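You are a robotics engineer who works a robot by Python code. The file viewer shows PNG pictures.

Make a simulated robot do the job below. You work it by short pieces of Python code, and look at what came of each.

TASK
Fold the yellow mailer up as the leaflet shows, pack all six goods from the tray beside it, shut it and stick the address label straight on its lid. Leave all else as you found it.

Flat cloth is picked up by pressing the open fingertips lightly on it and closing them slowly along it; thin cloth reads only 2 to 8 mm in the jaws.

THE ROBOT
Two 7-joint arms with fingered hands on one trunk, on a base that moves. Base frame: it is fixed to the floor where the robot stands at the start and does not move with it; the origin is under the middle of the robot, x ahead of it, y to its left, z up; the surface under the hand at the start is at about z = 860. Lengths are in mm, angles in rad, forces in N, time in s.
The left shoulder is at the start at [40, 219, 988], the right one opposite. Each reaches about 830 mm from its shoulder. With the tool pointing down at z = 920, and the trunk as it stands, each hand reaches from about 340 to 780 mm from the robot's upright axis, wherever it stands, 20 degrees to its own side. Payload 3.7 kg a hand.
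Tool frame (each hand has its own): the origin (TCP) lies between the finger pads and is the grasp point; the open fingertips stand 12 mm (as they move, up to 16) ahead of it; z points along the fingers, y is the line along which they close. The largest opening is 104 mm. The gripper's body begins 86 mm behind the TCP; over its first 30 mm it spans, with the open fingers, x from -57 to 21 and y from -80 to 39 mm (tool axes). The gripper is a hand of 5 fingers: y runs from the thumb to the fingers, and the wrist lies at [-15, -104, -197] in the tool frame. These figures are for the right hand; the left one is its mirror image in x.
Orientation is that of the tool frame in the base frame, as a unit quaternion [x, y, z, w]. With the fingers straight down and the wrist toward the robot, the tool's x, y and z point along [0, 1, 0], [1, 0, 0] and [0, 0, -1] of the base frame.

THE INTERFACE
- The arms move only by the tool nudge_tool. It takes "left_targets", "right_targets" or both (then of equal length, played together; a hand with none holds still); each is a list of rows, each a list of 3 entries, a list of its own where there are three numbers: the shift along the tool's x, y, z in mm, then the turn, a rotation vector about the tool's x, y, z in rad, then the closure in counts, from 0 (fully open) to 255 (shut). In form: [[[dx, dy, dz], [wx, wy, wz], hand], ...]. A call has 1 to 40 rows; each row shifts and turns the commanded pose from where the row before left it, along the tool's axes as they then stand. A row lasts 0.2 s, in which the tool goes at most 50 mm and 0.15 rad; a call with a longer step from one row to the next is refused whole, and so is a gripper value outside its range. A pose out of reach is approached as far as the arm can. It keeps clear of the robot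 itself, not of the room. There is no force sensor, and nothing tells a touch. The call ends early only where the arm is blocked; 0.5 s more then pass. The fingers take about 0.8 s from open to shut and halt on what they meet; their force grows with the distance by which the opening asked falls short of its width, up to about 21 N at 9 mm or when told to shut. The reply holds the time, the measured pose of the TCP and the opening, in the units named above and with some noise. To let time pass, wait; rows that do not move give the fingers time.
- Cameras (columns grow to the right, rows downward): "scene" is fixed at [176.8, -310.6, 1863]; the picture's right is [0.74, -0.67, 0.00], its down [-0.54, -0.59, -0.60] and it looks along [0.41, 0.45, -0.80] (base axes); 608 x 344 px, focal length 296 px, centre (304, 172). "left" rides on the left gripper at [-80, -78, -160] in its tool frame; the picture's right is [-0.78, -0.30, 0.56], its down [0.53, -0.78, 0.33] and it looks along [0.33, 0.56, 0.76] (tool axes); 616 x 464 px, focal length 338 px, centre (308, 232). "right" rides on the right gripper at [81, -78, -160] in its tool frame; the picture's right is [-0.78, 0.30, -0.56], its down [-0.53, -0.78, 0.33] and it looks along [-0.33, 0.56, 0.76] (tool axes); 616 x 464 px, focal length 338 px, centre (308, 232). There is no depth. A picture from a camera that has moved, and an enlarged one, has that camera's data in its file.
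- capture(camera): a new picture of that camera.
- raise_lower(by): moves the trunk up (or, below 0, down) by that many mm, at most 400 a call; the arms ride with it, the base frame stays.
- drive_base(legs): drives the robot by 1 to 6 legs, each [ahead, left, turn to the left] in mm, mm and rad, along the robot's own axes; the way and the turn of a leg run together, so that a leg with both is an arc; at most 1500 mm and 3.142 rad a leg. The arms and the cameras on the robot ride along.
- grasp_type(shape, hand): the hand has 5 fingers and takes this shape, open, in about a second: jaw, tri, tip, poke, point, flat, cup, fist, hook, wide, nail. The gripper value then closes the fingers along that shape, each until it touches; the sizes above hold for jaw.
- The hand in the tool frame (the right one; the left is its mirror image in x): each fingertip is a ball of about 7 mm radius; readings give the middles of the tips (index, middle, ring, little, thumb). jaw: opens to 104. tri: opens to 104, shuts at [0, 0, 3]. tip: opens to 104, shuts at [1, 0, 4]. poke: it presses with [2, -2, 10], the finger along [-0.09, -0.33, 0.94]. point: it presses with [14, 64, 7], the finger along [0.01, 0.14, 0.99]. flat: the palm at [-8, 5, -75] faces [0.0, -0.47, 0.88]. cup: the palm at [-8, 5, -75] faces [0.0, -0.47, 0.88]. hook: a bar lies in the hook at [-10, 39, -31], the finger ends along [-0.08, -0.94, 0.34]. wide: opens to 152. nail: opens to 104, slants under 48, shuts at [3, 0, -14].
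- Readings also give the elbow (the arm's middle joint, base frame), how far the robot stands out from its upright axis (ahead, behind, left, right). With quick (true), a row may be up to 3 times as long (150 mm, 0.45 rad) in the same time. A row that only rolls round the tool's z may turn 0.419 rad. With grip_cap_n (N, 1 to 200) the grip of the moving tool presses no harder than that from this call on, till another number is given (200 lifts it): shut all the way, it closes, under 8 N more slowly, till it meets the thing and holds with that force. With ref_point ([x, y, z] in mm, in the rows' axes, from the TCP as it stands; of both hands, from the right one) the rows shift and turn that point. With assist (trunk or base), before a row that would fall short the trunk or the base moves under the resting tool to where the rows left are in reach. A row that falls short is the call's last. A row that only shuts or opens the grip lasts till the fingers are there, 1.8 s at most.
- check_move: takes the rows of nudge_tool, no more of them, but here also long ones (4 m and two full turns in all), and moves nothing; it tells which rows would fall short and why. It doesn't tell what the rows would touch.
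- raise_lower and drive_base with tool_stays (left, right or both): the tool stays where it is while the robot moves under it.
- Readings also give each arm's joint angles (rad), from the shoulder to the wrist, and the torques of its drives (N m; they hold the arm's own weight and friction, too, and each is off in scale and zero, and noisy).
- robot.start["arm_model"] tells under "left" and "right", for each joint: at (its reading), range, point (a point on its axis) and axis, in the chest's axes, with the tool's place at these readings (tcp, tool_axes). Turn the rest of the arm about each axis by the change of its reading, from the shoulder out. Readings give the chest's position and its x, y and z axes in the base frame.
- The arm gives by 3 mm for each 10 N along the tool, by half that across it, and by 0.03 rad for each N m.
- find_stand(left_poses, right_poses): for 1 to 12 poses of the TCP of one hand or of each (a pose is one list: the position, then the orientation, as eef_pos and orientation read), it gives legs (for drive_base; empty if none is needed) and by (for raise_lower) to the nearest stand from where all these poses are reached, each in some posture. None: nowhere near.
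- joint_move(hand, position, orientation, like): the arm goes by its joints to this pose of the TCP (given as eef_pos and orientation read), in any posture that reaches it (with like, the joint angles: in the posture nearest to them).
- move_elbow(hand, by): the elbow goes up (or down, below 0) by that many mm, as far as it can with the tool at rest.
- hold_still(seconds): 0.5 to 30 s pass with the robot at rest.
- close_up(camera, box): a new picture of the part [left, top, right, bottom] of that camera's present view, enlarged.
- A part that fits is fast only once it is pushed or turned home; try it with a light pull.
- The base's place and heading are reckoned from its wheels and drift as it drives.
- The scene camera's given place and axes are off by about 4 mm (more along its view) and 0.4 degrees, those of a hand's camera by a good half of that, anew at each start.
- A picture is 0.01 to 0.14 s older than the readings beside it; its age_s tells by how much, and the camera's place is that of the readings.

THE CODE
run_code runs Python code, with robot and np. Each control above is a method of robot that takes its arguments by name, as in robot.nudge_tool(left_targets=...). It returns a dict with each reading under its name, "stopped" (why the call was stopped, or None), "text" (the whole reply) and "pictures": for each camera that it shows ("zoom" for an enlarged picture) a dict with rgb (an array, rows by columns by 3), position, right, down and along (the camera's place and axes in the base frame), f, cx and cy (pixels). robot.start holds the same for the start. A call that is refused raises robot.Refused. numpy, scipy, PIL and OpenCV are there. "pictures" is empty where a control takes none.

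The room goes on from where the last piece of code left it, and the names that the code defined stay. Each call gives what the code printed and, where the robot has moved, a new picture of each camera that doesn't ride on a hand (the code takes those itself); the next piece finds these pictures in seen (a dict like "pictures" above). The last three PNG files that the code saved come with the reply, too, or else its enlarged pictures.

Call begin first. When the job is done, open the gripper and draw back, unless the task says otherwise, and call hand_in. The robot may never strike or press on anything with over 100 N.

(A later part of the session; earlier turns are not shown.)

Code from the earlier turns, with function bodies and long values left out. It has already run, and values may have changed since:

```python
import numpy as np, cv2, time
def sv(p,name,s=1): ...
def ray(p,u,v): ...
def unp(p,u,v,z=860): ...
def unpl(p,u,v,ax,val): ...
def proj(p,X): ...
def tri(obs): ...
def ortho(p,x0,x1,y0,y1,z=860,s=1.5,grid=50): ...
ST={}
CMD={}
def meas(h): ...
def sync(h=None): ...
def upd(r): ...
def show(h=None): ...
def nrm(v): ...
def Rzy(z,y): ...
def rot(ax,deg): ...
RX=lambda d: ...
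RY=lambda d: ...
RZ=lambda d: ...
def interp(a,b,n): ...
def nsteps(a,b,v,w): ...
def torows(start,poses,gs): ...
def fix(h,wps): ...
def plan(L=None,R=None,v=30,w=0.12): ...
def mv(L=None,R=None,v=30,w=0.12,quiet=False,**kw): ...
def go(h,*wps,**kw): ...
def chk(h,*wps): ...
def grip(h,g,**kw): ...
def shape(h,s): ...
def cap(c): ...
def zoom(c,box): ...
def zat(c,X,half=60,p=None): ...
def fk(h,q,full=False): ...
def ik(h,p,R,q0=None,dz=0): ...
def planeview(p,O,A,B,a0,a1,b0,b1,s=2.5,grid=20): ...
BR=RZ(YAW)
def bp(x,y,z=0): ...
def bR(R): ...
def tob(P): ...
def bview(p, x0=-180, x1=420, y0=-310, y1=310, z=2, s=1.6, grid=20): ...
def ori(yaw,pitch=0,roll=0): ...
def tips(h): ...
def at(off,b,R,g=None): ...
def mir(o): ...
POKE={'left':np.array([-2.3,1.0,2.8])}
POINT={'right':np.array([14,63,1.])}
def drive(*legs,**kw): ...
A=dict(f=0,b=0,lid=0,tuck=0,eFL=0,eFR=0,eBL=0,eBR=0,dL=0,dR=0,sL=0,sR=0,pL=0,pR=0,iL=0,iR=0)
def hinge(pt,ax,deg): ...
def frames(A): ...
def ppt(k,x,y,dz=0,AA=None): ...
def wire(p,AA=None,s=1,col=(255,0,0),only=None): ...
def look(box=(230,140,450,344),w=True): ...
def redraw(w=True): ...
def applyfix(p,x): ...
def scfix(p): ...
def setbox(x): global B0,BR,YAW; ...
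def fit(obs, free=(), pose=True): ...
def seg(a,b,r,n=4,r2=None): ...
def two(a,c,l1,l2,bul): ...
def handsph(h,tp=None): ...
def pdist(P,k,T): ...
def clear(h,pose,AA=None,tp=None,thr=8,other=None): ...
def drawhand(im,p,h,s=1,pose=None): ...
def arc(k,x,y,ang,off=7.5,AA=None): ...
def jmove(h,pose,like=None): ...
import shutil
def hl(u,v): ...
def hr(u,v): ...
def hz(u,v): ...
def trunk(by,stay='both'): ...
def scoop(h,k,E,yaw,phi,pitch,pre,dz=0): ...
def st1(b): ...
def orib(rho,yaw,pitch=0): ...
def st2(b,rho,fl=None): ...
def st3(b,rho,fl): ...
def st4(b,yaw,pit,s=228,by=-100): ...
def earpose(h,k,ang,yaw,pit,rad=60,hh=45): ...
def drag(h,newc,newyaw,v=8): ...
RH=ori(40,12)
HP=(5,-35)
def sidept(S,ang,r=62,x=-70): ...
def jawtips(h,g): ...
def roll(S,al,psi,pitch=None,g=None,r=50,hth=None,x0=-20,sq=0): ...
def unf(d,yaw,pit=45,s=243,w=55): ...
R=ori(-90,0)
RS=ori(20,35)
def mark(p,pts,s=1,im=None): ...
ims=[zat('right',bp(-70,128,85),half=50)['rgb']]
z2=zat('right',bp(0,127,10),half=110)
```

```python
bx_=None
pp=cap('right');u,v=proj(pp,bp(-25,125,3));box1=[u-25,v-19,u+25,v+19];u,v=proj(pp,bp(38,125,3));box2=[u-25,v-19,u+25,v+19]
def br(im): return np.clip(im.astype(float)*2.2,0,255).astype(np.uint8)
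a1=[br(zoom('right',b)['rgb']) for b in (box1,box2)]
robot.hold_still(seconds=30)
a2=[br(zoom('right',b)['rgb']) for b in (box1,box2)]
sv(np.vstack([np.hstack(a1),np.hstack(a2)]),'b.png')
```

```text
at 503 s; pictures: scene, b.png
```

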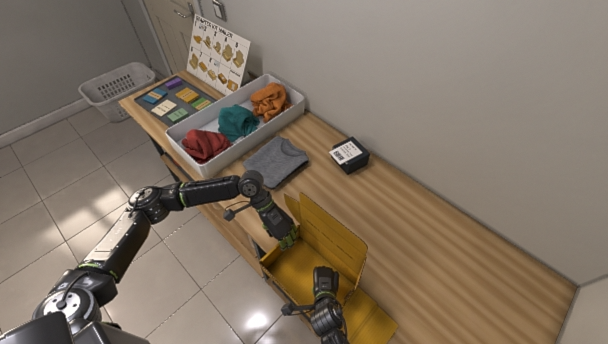

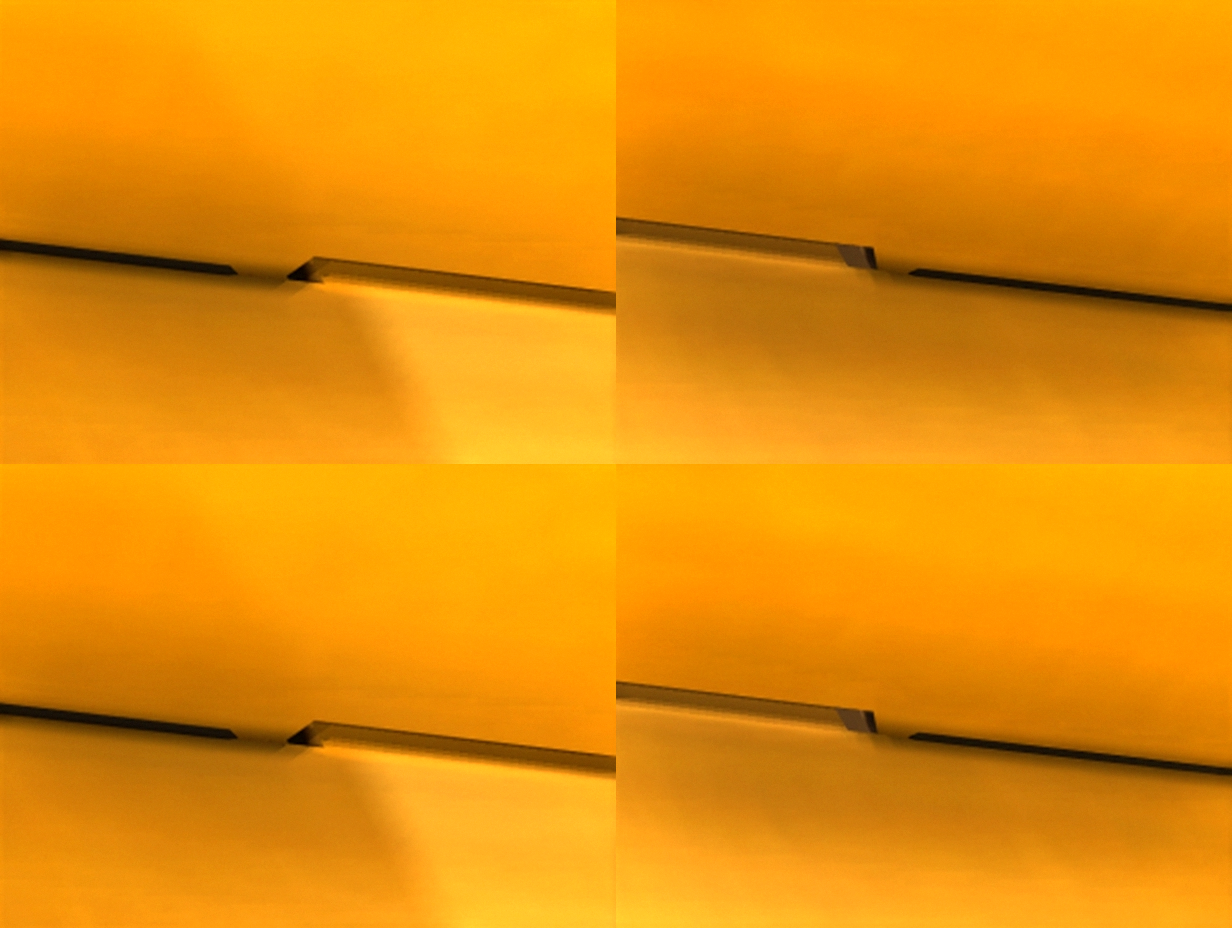

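```python
A.update(sL=90,pL=88,iL=92)
go('right',at(POKE['right'],HP+(110,),RH),(bp(-70,-200,200),ori(35,20)),v=20)
shape('right','point');POINT['right']=np.array(ST['right_fingertips'][0])
go('left',(bp(-20,110,160),ori(-70,5)));shape('left','poke');POKE['left']=np.array(ST['left_fingertips'][0])
LH=ori(-45,12);HPL=(5,25);print(clear('left',at(POKE['left'],HPL+(9,),LH)))
go('left',at(POKE['left'],HPL+(130,),LH),at(POKE['left'],HPL+(18,),LH));go('left',at(POKE['left'],HPL+(1,),LH),v=5)
for y0,pit in [(10,35),(15,30),(15,45),(20,35)]:
    U=[unf(d,y0+dy,pit) for d,dy in [(84,0),(70,0),(50,0),(30,0),(10,0),(-10,3),(-25,6),(-35,10)]]
    w0=U[0][0];pre=[(w0[0]+BR@[-45,0,15],w0[1]),w0]
    print(y0,pit,[clear('right',w_,a) for w_,a in U[:2]],clear('right',w0),clear('right',pre[0]),chk('right',*pre,*[x[0] for x in U])[:100])
```

```text
right p [ 353.4 -298.9 1058.4] err [-0.8 -1.1 -1.6] rot [ 0.001 -0.002  0.005] w 0.0 q [ 1.4   1.35 -1.37  2.25  1.19 -0.67  0.45] el [  45. -644. 1193.]
left p [ 381.8   14.7 1018.7] err [-0.1 -0.3 -1.3] rot [-0.002 -0.002 -0.001] w 43.7 q [ 1.27  0.8  -1.15  1.71  1.66 -1.11 -0.4 ] el [ 126.  320. 1144.]
base:f0-0 table:f02
left p [410.8 -63.4 881.8] err [ 2.2 -1.4  0.2] rot [-0.003  0.002 -0.003] w 0.1 q [ 1.04  0.63 -1.34  1.74  0.82 -0.73  0.44] el [ 140.  281. 1068.]
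left p [409.7 -63.3 873.5] err [ 1.1 -1.3  8.9] rot [-0.012 -0.007 -0.002] w 0.1 q [ 1.01  0.63 -1.34  1.72  0.79 -0.7   0.43] el [ 134.  280. 1065.]
10 35 ['dR:f0-2', 'dR:f0-0']   every row is in reach
right fingertips at the last pose, as now bent (base frame): [[561.0, -258.0, 
15 30 ['dR:f0-5', 'dR:f0-1']   every row is in reach
right fingertips at the last pose, as now bent (base frame): [[561.0, -258.0, 
15 45 ['dR:f0-3', 'dR:f0-1']   every row is in reach
right fingertips at the last pose, as now bent (base frame): [[562.0, -257.0, 
20 35 ['dR:f0-5', 'dR:f0-2']   every row is in reach
right fingertips at the last pose, as now bent (base frame): [[562.0, -258.0,
at 516 s; pictures: scene
```

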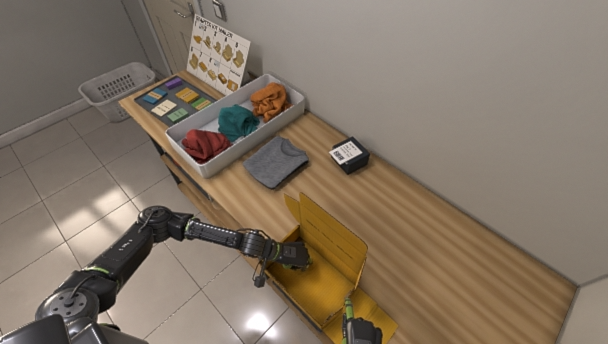

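```python
U=[unf(d,10+dy,35) for d,dy in [(86,0),(70,0),(50,0),(30,0),(10,0),(-10,3),(-25,6),(-35,10)]]
w0=U[0][0];go('right',(w0[0]+BR@[-45,0,15],w0[1]),v=20);go('right',*[x[0] for x in U[:6]],v=8)
A.update(U[5][1]);look((230,150,450,344))
```

```text
right p [ 357.6 -240.3  993.1] err [ 0.4 -0.5 -0.2] rot [-0.    -0.006  0.002] w 96.0 q [ 1.    1.01 -1.42  2.42 -0.12 -1.22  1.45] el [ 116. -594. 1105.]
right p [ 502.  -292.2  967.1] err [-0.3  0.2 -0.6] rot [ 0.007 -0.004  0.001] w 96.0 q [ 1.09  0.98 -1.4   1.86 -0.   -0.64  1.41] el [ 128. -585. 1122.]
at 524 s; pictures: scene, h.png, a.png
```

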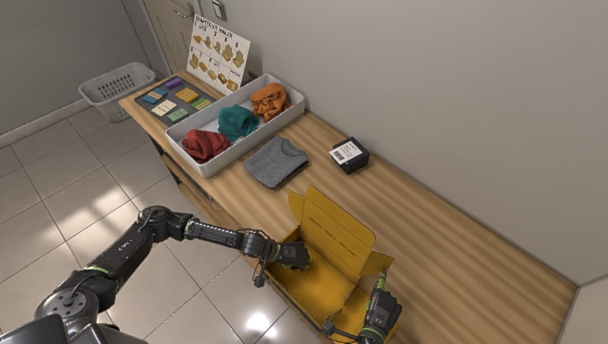

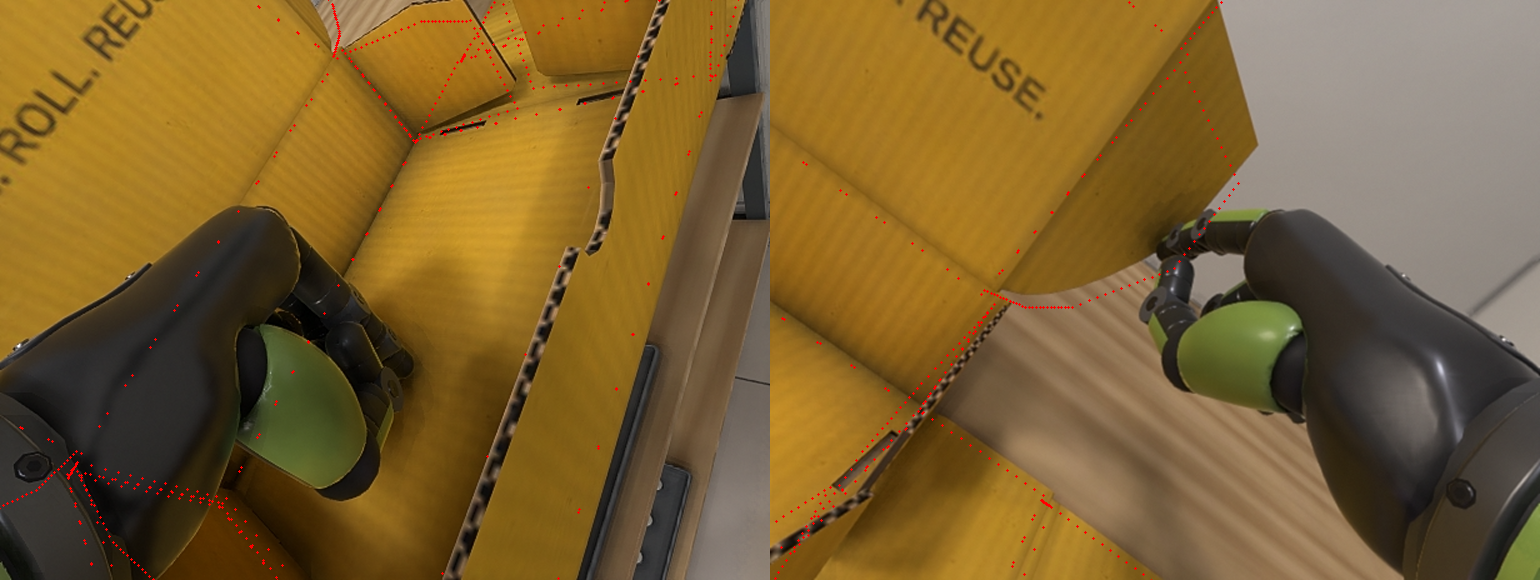

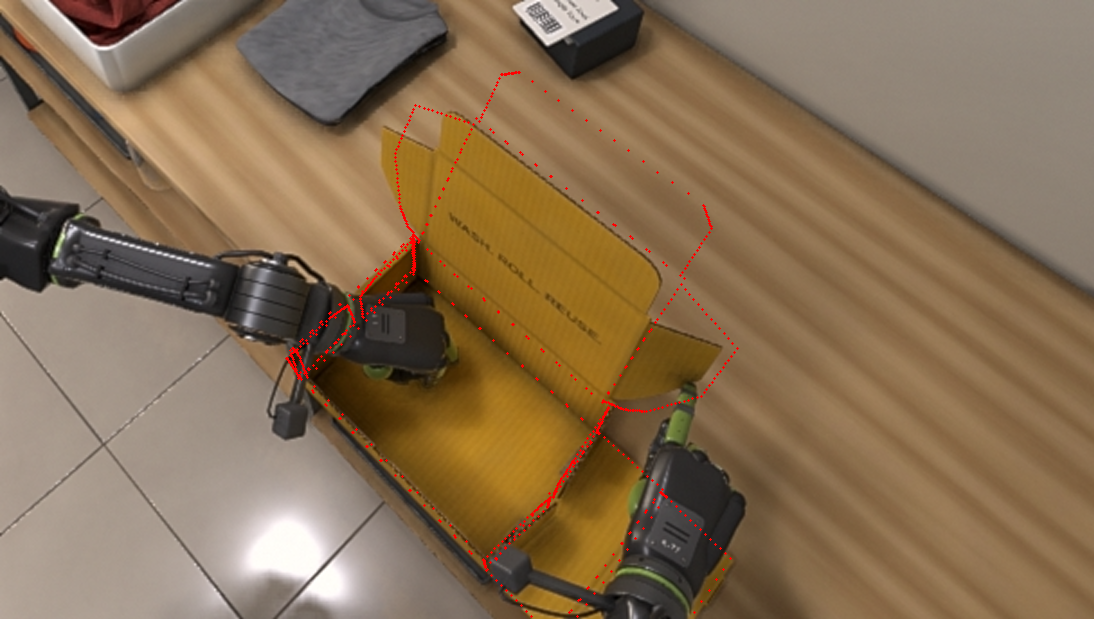

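```python
fit([hz(383,126)+('dL',303,192),hz(722,348)+('dR',303,-192),hr(1257,146)+('dR',303,-192),hz(651,321)+('dR',328,-123.5)],free=['lid','dR'],pose=False)
p,R=CMD['right'];go('right',(p+BR@[-50,-5,10],R),(p+BR@[-110,-30,20],R),v=12)
A.update(lid=0,dR=0);look((230,150,450,344))
```

```text
fit [409.7 -93.3] 4.1 {'lid': np.float64(-8.1), 'dR': np.float64(-31.1)} res [-0.8 -0.8 -2.   3.4 -3.   1.8 -2.2 -0.1]
right p [ 394.1 -329.5  987.5] err [-0.6  0.7 -0.2] rot [ 0.005 -0.004 -0.001] w 0.1 q [ 0.95  1.31 -1.34  2.26 -0.11 -0.72  1.5 ] el [  44. -639. 1150.]
at 527 s; pictures: scene, h.png, a.png
```

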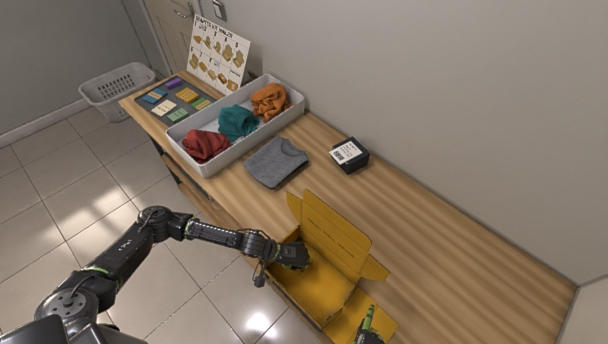

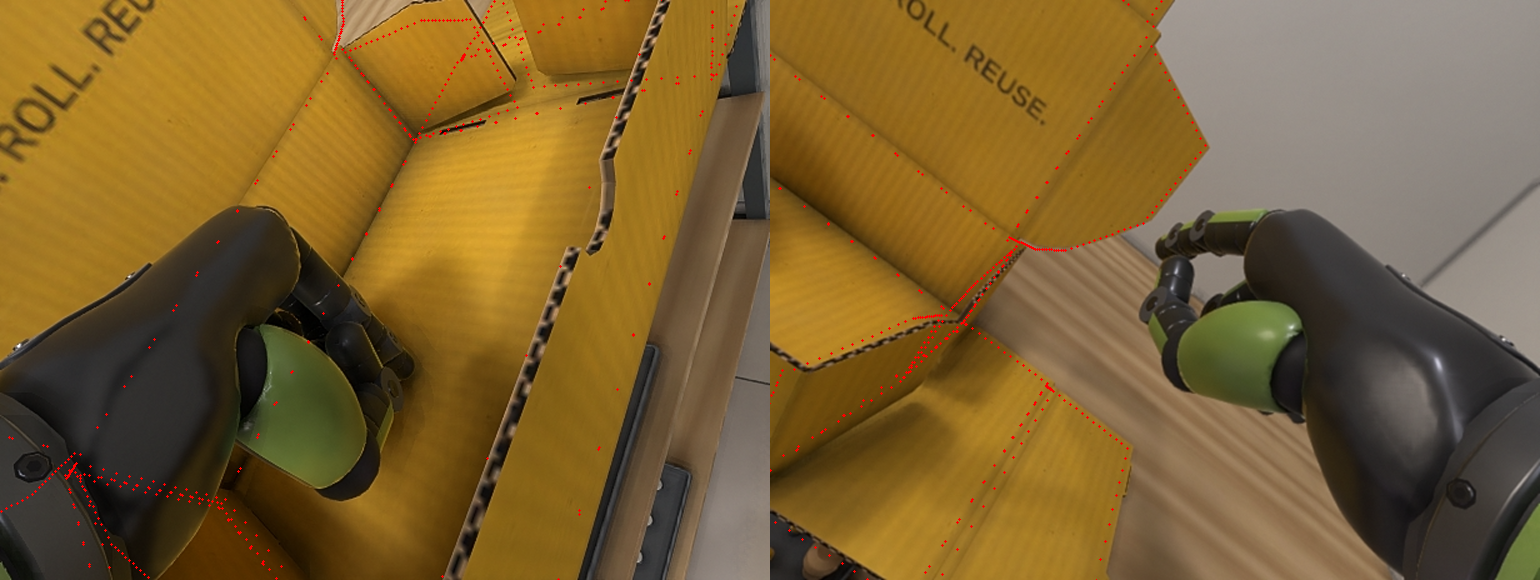

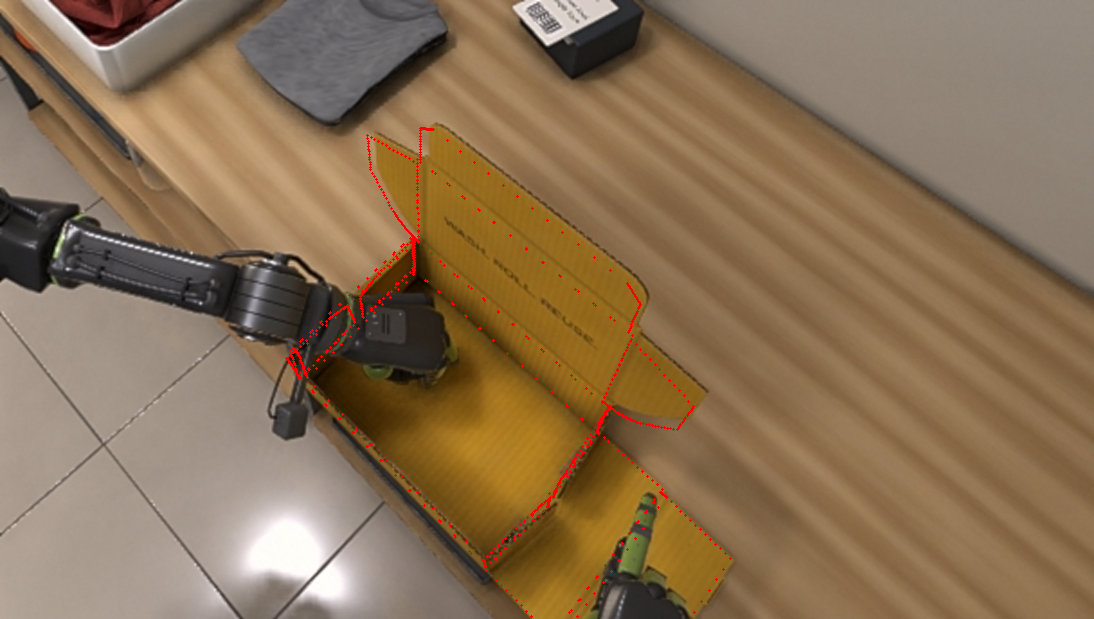

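```python
A.update(lid=-2,dR=-2,eFR=82,eBR=82)
Rq=ori(25,40);Rq2=ori(35,36)
Ws=[at(POINT['right'],c,R_) for c,R_ in [((-125,-215,110),ori(35,35)),((-135,-200,30),Rq),((-125,-205,-28),Rq),((-72,-196,-26),Rq)]]
SS=[at(POINT['right'],sidept('R',g)[0],Rq) for g in (0,15,30,45,60)]+[at(POINT['right'],sidept('R',75,x=-66)[0],Rq2),at(POINT['right'],sidept('R',89,x=-64)[0],Rq2)]
for w_ in Ws: print(clear('right',w_))
t=chk('right',*Ws,*SS);print(t[:200])
if t.startswith('every'):
    go('right',*Ws[:3],v=25);go('right',Ws[3],v=10);go('right',*SS,v=8);A.update(sR=89,eFR=90,eBR=90)
    look((230,150,450,344));shutil.copy('h.png','c.png')
    go('right',*[at(POINT['right'],sidept('R',g,x=-66)[0],Rq2) for g in (75,60,45,33)],v=12)
    p,R=CMD['right'];go('right',(p+BR@[-50,-40,0],R),v=15);A['sR']=50
    z=scfix(zoom('scene',(230,150,450,344)));sv(wire(z,s=1.8),'a.png')
```

```text
sR:f0-3 pR:f01 iR:f06
every row is in reach
right fingertips at the last pose, as now bent (base frame): [[355.0, -241.0, 919.0], [300.0, -317.0, 924.0], [306.0, -331.0, 927.0], [311.0, -343.0, 930.0], [321.0, -265.0, 921.
right p [ 263.7 -343.6  785.7] err [-0.7 -0.4 -2.2] rot [ 0.002 -0.005 -0.001] w 0.1 q [ 0.5   1.24 -1.69  1.93 -1.52 -0.84  2.48] el [  16. -633. 1094.]
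right p [ 316.1 -330.2  788.5] err [-0.5  0.2 -1.4] rot [ 0.001 -0.002  0.   ] w 0.1 q [ 0.58  1.16 -1.62  1.85 -1.44 -0.72  2.47] el [  34. -620. 1084.]
right p [ 325.  -286.4  880.1] err [-0.4 -1.9 -2.7] rot [ 0.005 -0.003 -0.008] w 96.1 q [ 0.81  1.28 -1.58  2.12 -1.04 -0.4   2.14] el [  42. -634. 1125.]
right p [ 325.  -331.1  846.7] err [-1.7  0.5 -0.9] rot [ 0.003 -0.004 -0.001] w 0.0 q [ 0.69  1.31 -1.53  1.97 -1.57 -0.39  2.64] el [  23. -640. 1127.]
right p [ 279.1 -375.9  845.1] err [-0.6 -0.8 -2.5] rot [ 0.005 -0.005 -0.002] w 0.0 q [ 0.63  1.46 -1.59  2.   -1.83 -0.52  2.87] el [  -9. -653. 1161.]
at 540 s; pictures: scene, h.png, c.png, a.png
```

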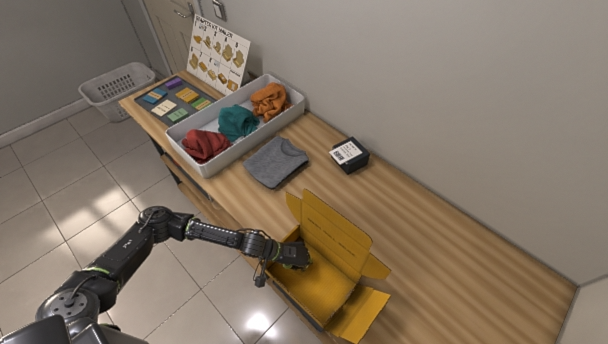

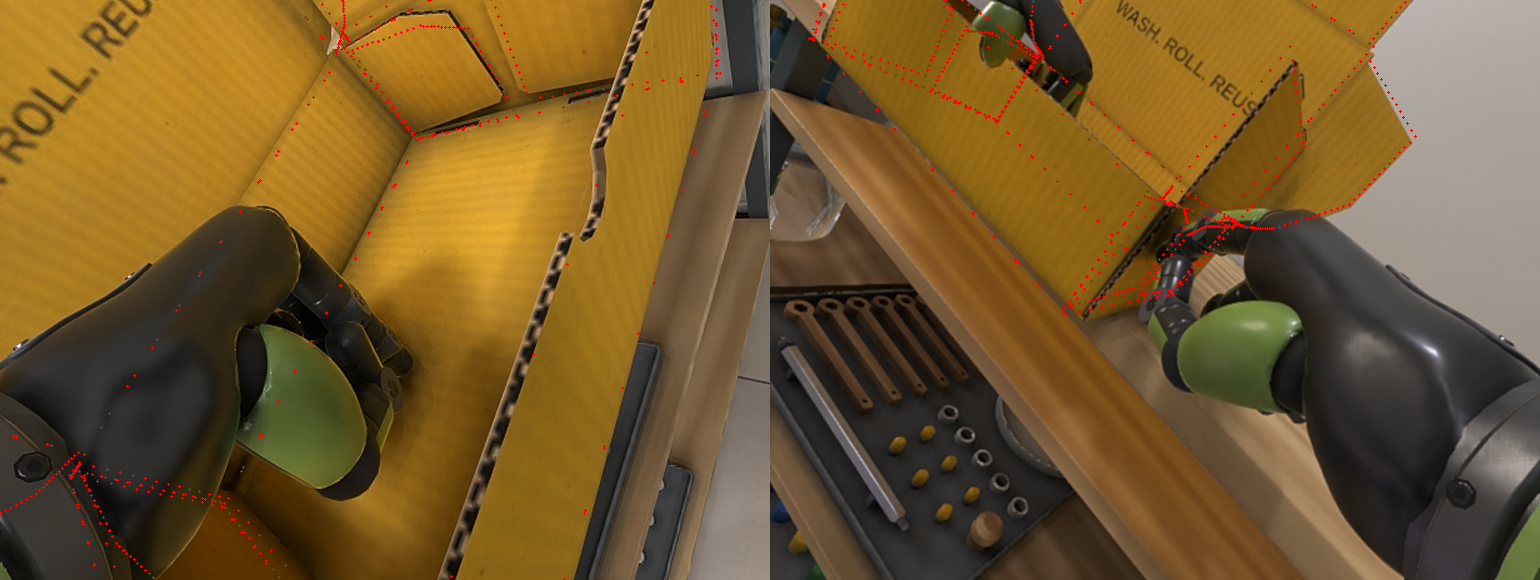

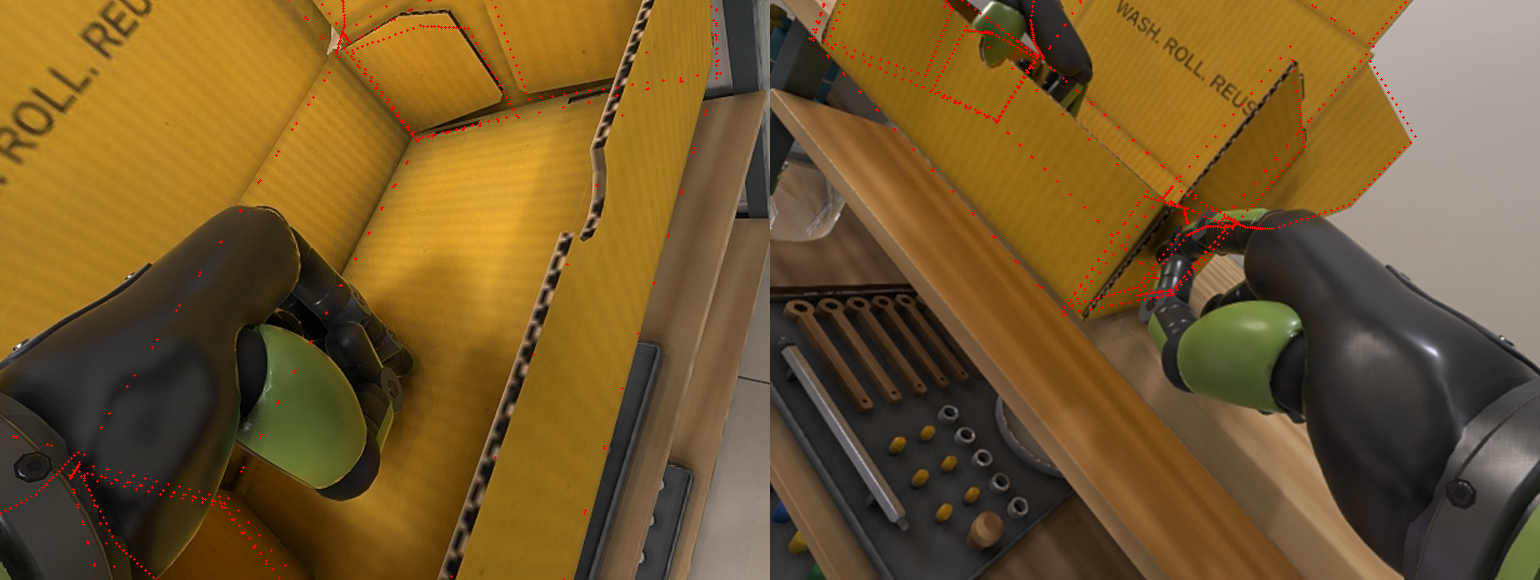

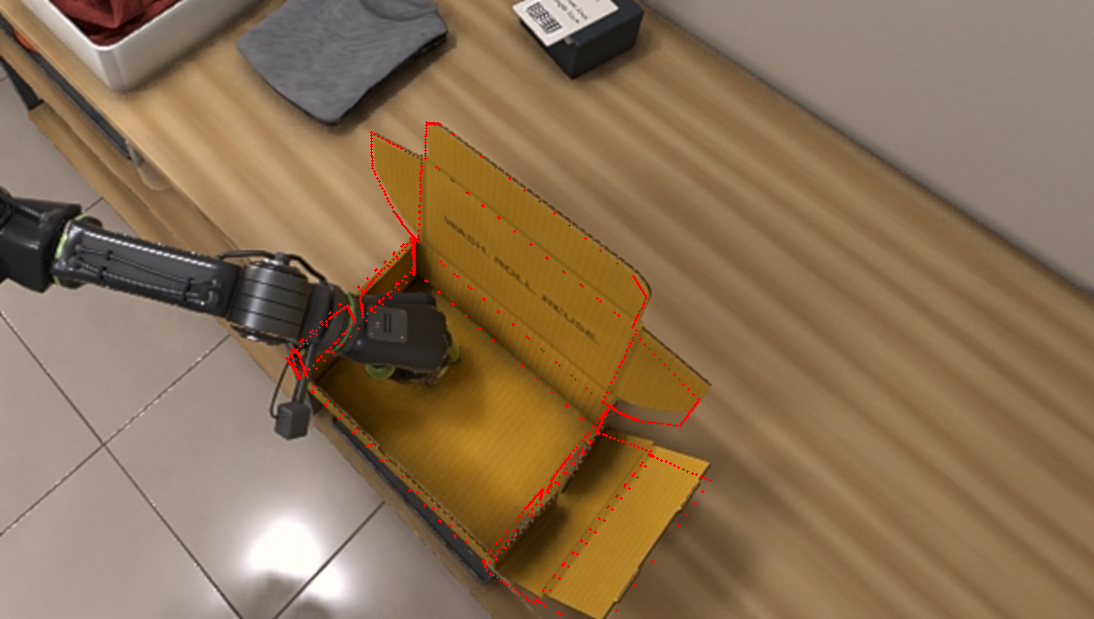

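```python
go('right',(bp(-140,-330,150),ori(50,30)))
tg=(bp(-30,-340,190),ori(85,35));q,e=ik('right',*tg,q0=[1.2,1.0,-1.2,1.2,2.2,-1.4,-1.2]);print(q,e)
go('right',(bp(-100,-340,200),ori(60,30)));jmove('right',tg,q)
shape('right','jaw');grip('right',130)
look((230,150,450,344))
```

```text
['right hand out of reach, approached as far as the arm can: row 1 (row 1: joint 7 at its end (1 is at the shoulder); short by 8.0 mm and 0.017 rad)']
right p [ 282.9 -383.2  865.5] err [0. 0. 0.] rot [0. 0. 0.] w 0.0 q [ 0.67  1.52 -1.57  2.03 -1.94 -0.45  3.  ] el [ -20. -654. 1175.]
[ 1.162  1.02  -0.989  0.964  2.527 -1.64  -1.526] 0.001345572884100541
['right hand out of reach, approached as far as the arm can: row 1 (row 1: joint 7 at its end (1 is at the shoulder); short by 27.0 mm and 0.052 rad)']
right p [ 282.4 -382.8  869. ] err [0. 0. 0.] rot [0. 0. 0.] w 0.0 q [ 0.67  1.53 -1.57  2.04 -1.95 -0.45  3.01] el [ -20. -657. 1175.]
right p [ 404.3 -435.5 1049.4] err [ 0.2 -0.9 -0.6] rot [-0.003  0.     0.001] w 0.0 q [ 1.12  1.01 -0.92  0.97  2.49 -1.65 -1.51] el [ 123. -594. 1137.]
at 550 s; pictures: scene, h.png, a.png
```

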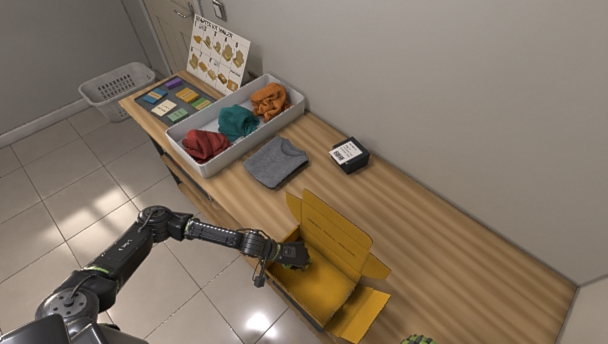

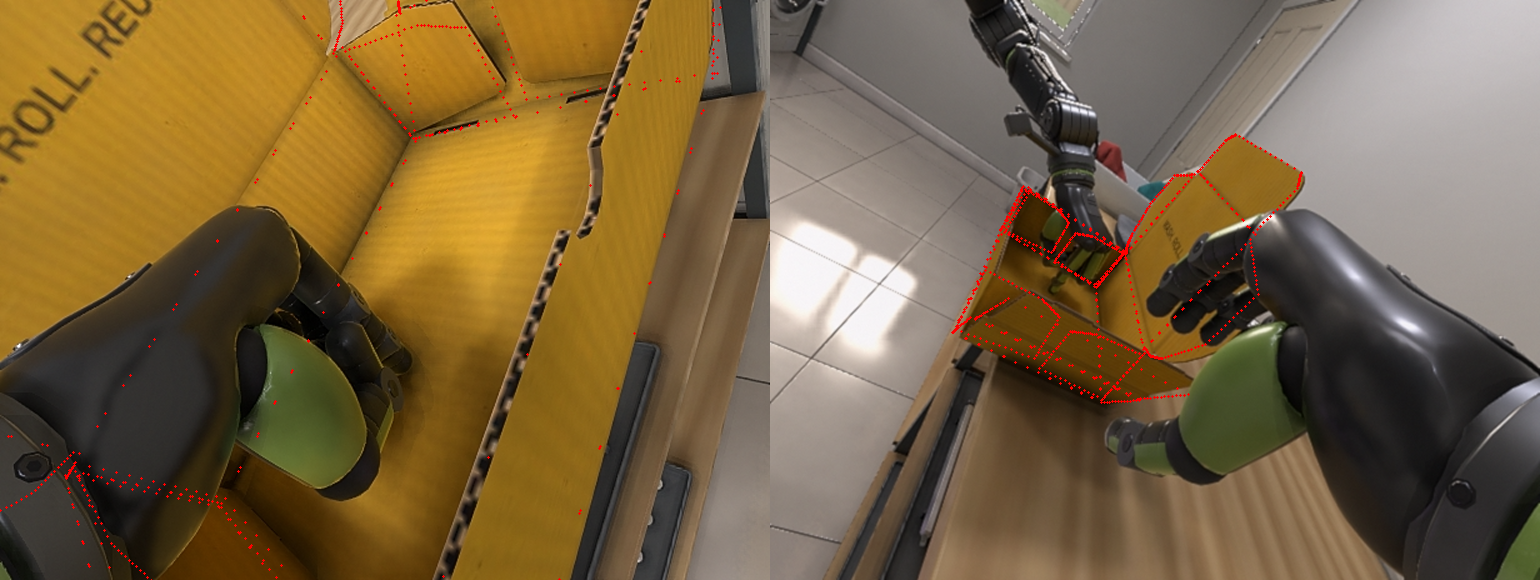

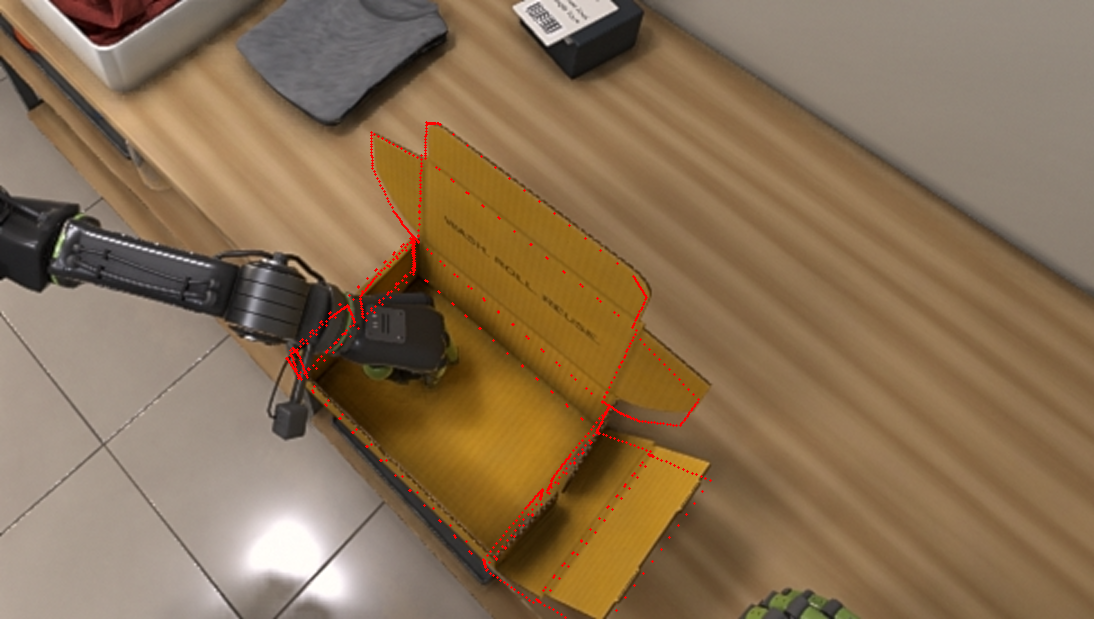

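```python
_mv=mv
def mv(*a,**k):
    ok=_mv(*a,**k)
    if not ok: raise RuntimeError('move fell short')
    return ok
fit([hz(709,464)+('iR',81,-296),hz(653,441)+('sR',87.5,-212.5),hz(545,596)+('sR',-87.5,-212.5),hl(457,128)+('base',46,-127.5),hl(411,133)+('base',86,-131),hr(1013,279)+('iR',-81,-296),hr(1027,187)+('f',-164.5,131),hz(372,132)+('dL',303,192),hl(577,233)+('f',-164.5,0)][:-1],free=['sR','lid'])
RA=[roll('R',*x) for x in [(43,0,52,130),(50,0,52,130),(65,12,50,120),(80,24,48,100),(90,34,46,85),(90,60,42,75)]]
RB=[roll('R',90,psi,r=r_,hth=h_,x0=-17) for psi,r_,h_ in [(80,52,58),(100,53,56),(120,55,52),(140,57,41)]]
for w_,a,tp,pi in RA+RB: print(a['sR'],a['pR']+a['iR'],tob(w_[0]).round(),round(pi),round(w_[2]),clear('right',w_,a,tp))
w0=RA[0][0];pre=[(w0[0]+BR@[-10,-70,25],w0[1]),w0]
t=chk('right',*pre,*[x[0] for x in RA+RB]);print(t[:300])
if t.startswith('every'):
    go('right',pre[0],grip_cap_n=200);go('right',pre[1],v=12);go('right',*[x[0] for x in RA[1:]],v=8);go('right',*[x[0] for x in RB],v=6,w=0.06);A.update(RB[-1][1])
    look((230,150,450,344))
```

```text
fit [414.1 -97.8] 3.63 {'sR': np.float64(56.0), 'lid': np.float64(0.3)} res [-1.1  2.9 -0.2  3.7 -6.1  0.7  0.6  2.   4.2  2.4  7.   2.8 -0.6  1.7  1.8  2.1]
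43 0.0 [ -20. -262.   65.] 52 130 iR:f2-7
50 0.0 [ -20. -251.   77.] 52 130 iR:f0-8
65 12.0 [ -20. -214.  103.] 50 120 iR:f1-2
80 24.0 [ -20. -172.  111.] 48 100 iR:f11
90 34.0 [ -20. -142.  106.] 46 85 iR:f10
90 60.0 [ -20. -126.   93.] 42 75 iR:f10
90 80.0 [ -17. -113.   84.] 36 102 eFR:thumb4 sR:thumb1 iR:f10
90 100.0 [ -17. -109.   74.] 23 112 eFR:thumb4 sR:thumb1 iR:f11
90 120.0 [ -17. -109.   62.] 10 126 eFR:thumb3 sR:thumb1 iR:f10
90 140.0 [ -17. -113.   47.] 4 149 eFR:thumb3 sR:thumb1 iR:f10
right hand would fall short: row 1 (row 1: joint 6 at its end (1 is at the shoulder); short by 9.0 mm and 0.035 rad; another posture of the arm reaches the last pose; with assist the robot looks for a place from which the rows are in reach)
right fingertips at the last pose, as now bent (base frame)
at 550 s; pictures: scene
```

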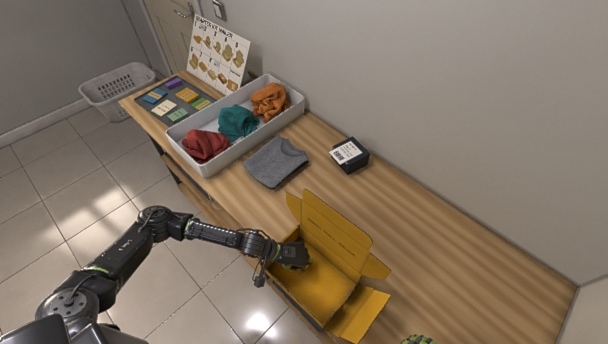

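```python
RA=[roll('R',*x) for x in [(47,0,48,130),(55,0,48,130),(65,10,48,120),(80,24,48,100),(90,34,46,85),(90,60,42,75)]]
w0=RA[0][0];pre=[(w0[0]+BR@[-10,-50,25],ori(88,42)),w0];print(clear('right',pre[0]),'|',clear('right',w0))
t=chk('right',*pre,*[x[0] for x in RA+RB]);print(t[:300])
if t.startswith('every'):
    go('right',pre[0],grip_cap_n=200);go('right',pre[1],v=12);go('right',*[x[0] for x in RA[1:]],v=8);go('right',*[x[0] for x in RB],v=6,w=0.06);A.update(RB[-1][1])
    look((230,150,450,344))
```

```text
| 
every row is in reach
right fingertips at the last pose, as now bent (base frame): [[396.0, -179.0, 905.0], [413.0, -177.0, 905.0], [429.0, -177.0, 909.0], [445.0, -173.0, 921.0], [406.0, -245.0, 902.0]]
right p [ 404.5 -406.1  958.2] err [ 0.9  0.2 -0.5] rot [ 0.002 -0.002 -0.001] w 51.6 q [ 0.97  0.87 -0.94  0.8   2.56 -1.67 -1.75] el [ 139. -564. 1088.]
right p [ 410.7 -355.6  933.4] err [ 0.2  0.1 -0.3] rot [-0.001 -0.002 -0.001] w 51.6 q [ 0.92  0.74 -0.91  0.71  2.58 -1.68 -1.81] el [ 158. -534. 1061.]
right p [ 402.7 -224.4  953.3] err [0.6 0.5 0.6] rot [ 0.006  0.001 -0.003] w 74.2 q [ 0.84  0.69 -0.83  1.2   2.37 -1.27 -1.52] el [ 150. -526. 1042.]
right p [ 404.6 -211.9  909.5] err [ 0.3 -0.6  2.6] rot [-0.003 -0.     0.001] w 41.8 q [ 1.16  0.66 -1.23  1.38  1.83 -1.17 -1.03] el [ 194. -506. 1103.]
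at 560 s; pictures: scene, h.png, a.png
```

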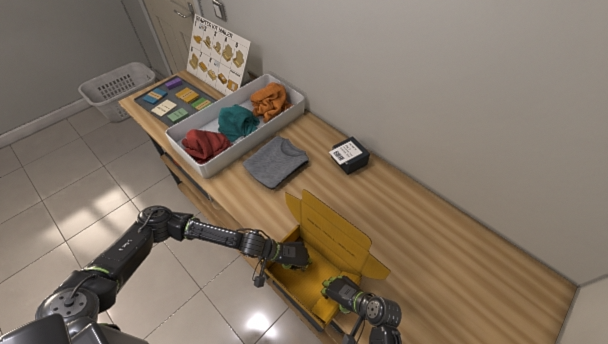

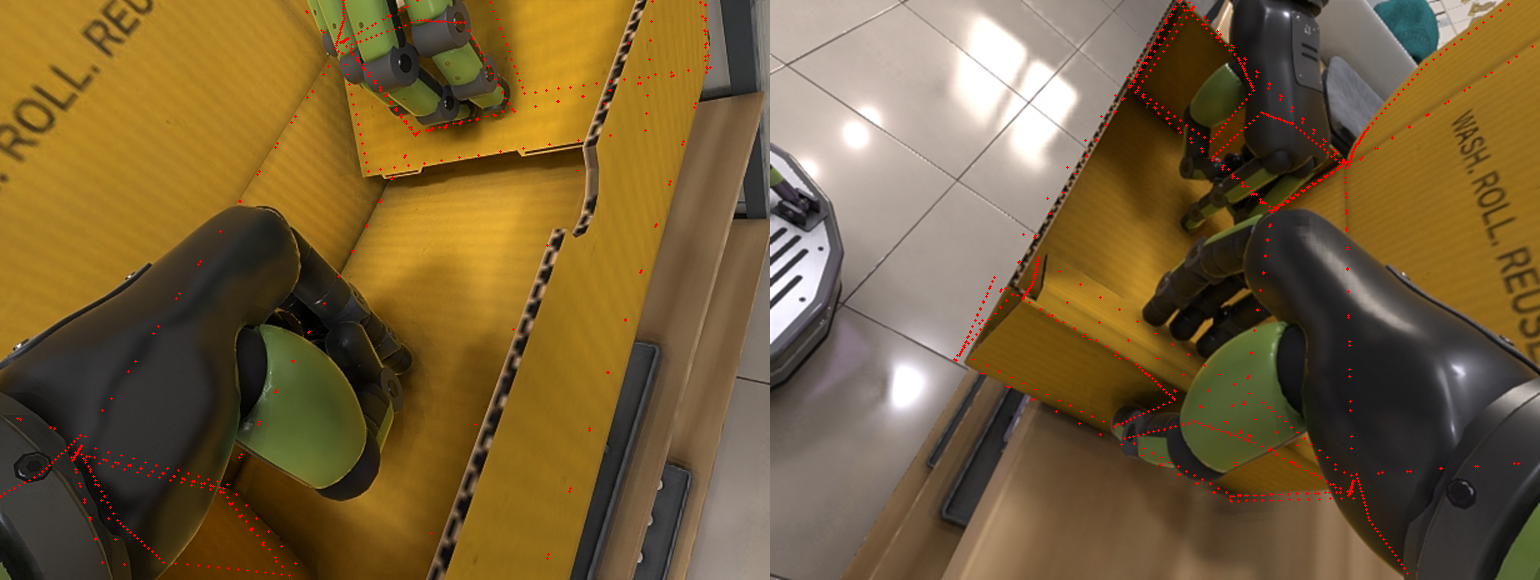

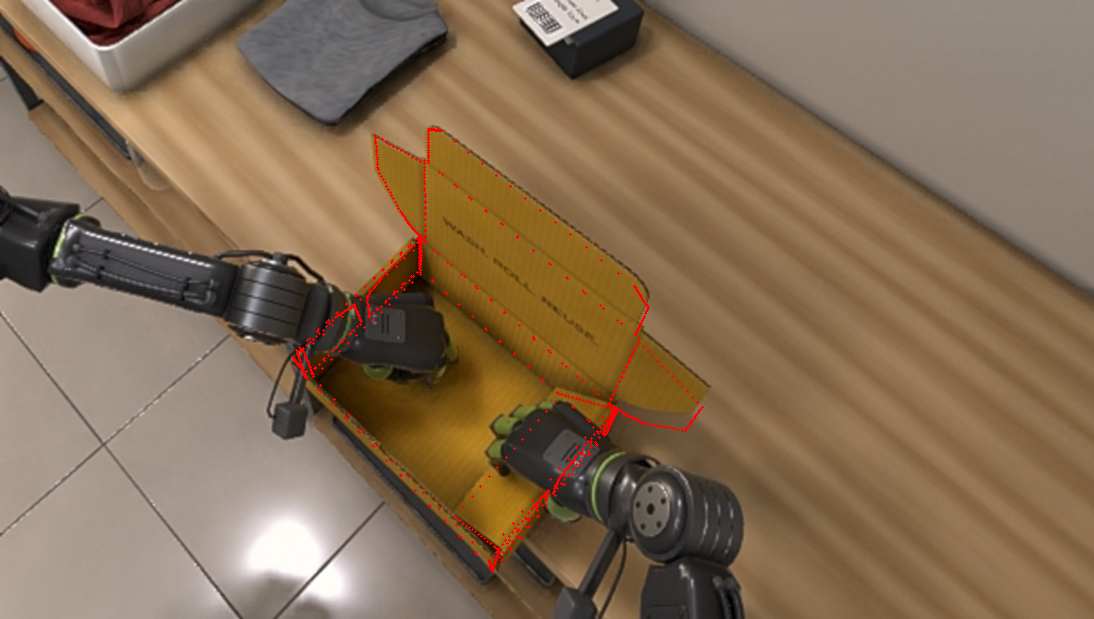

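```python
RB2=[roll('R',90,psi,r=r_,hth=h_,x0=-15,sq=sq) for psi,r_,h_,sq in [(150,58,33,0),(165,58,26,0),(175,58,24,1)]]
go('right',*[x[0] for x in RB2],v=4,w=0.05)
R=ori(90,0);go('right',(bp(-15,-130,28),R,255),v=2);grip('right',255);print(ST['right_fingertips'],ST['right_width'],tips('right').round())
A.update(sR=90,pR=80,iR=100)
z1=zat('left',bp(0,-127,10),half=120);z2=zat('right',bp(-80,-130,70),half=90);sv(np.hstack([z1['rgb'],z2['rgb']]),'b.png',1.4)
```

```text
right p [ 407.2 -223.6  898. ] err [ 0.   1.4 10.1] rot [ 0.01  -0.003 -0.003] w 27.7 q [ 1.16  0.65 -1.25  1.36  1.78 -1.18 -1.03] el [ 195. -506. 1103.]
right p [ 408.3 -225.3  897.2] err [0.9 3.2 9.2] rot [ 0.004 -0.004 -0.001] w 25.1 q [ 1.16  0.66 -1.25  1.36  1.79 -1.19 -1.03] el [ 194. -510. 1105.]
[[6.3, 17.1, 3.0], [-10.3, 18.3, 3.1], [-28.3, 17.9, -0.8], [-42.9, 16.4, -12.1], [1.2, -13.9, 2.5]] 23.1 [[ -20. -110.   35.]
 [  -4. -108.   35.]
 [  14. -109.   39.]
 [  29. -110.   50.]
 [ -15. -141.   35.]]
at 564 s; pictures: scene, b.png
```

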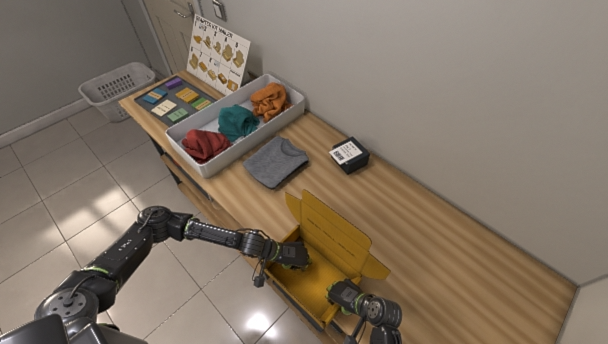

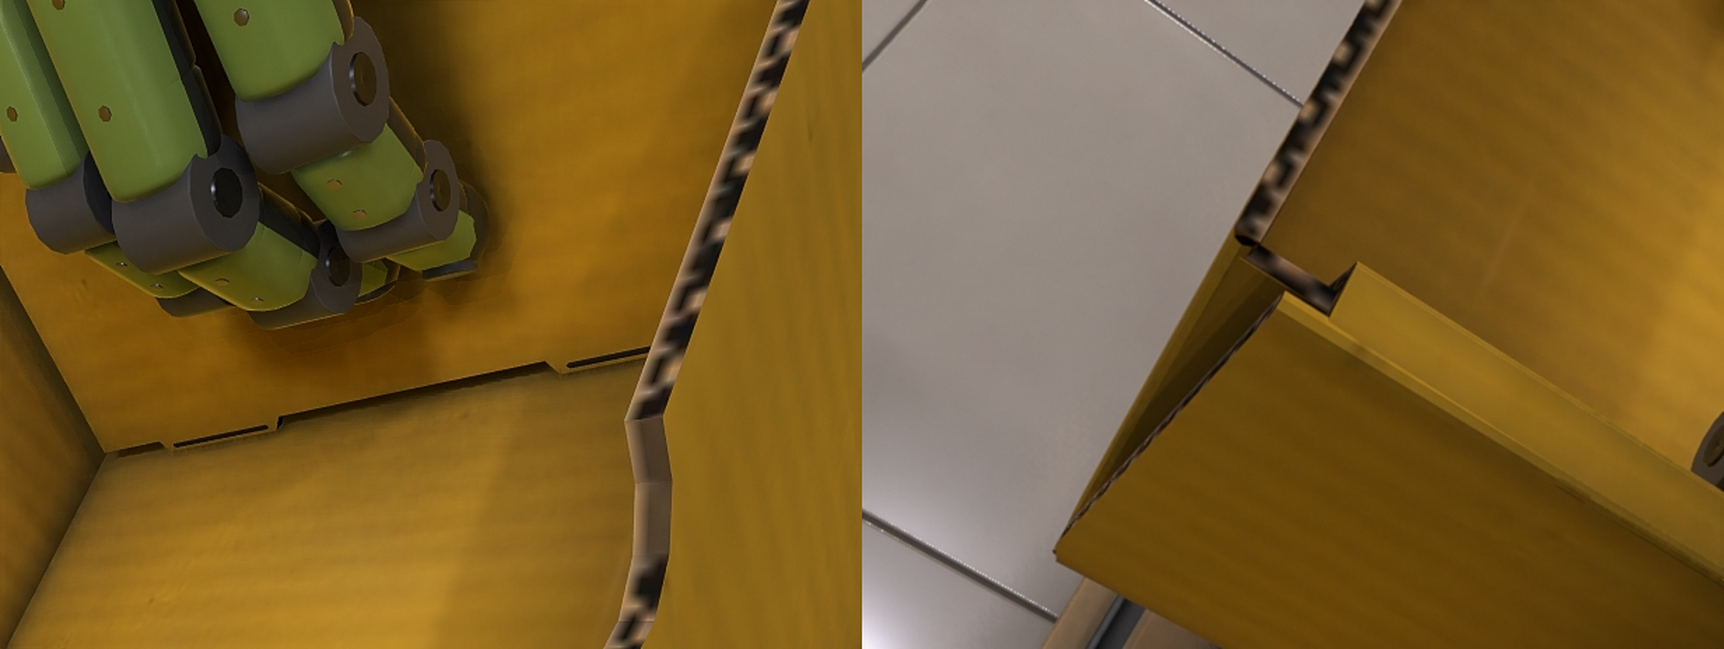

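```python
go('right',(bp(-15,-126,38),R,215),(bp(-15,-121,39),R,170),v=3)
go('right',(bp(-13,-120,28),R,155),(bp(-12,-120,17),R,150),v=4);print(tips('right').round()[[0,4]])
go('right',(bp(-12,-123,18),R,190),(bp(-12,-128,19),R,225),(bp(-12,-130,20),R,255),v=2);grip('right',255);print(ST['right_fingertips'],ST['right_width'],tips('right').round()[[0,4]])
z1=zat('left',bp(0,-127,10),half=120);z2=zat('right',bp(-80,-130,70),half=90);sv(np.hstack([z1['rgb'],z2['rgb']]),'b.png',1.4)
```

```text
right p [ 406.7 -221.3  898.6] err [-0.1 -1.8 -0.4] rot [-0.002  0.002  0.001] w 35.7 q [ 1.16  0.65 -1.25  1.37  1.78 -1.19 -1.01] el [ 196. -503. 1104.]
right p [ 410.3 -219.9  876.9] err [ 0.6 -1.6 -0.1] rot [-0.002  0.002 -0.001] w 43.0 q [ 1.13  0.62 -1.25  1.32  1.76 -1.17 -1.05] el [ 196. -499. 1097.]
[[ -17.  -93.   13.]
 [ -12. -150.   14.]]
right p [ 410.5 -228.5  880.6] err [ 0.1 -0.2  0.6] rot [-0.004 -0.     0.001] w 27.3 q [ 1.13  0.64 -1.24  1.33  1.77 -1.18 -1.06] el [ 194. -502. 1093.]
[[5.5, 23.3, 3.4], [-10.8, 25.4, 3.4], [-28.6, 25.3, 0.0], [-41.5, 23.8, -13.1], [0.6, -7.3, 2.1]] 26.7 [[ -17. -109.   15.]
 [ -12. -139.   17.]]
at 570 s; pictures: scene, b.png
```

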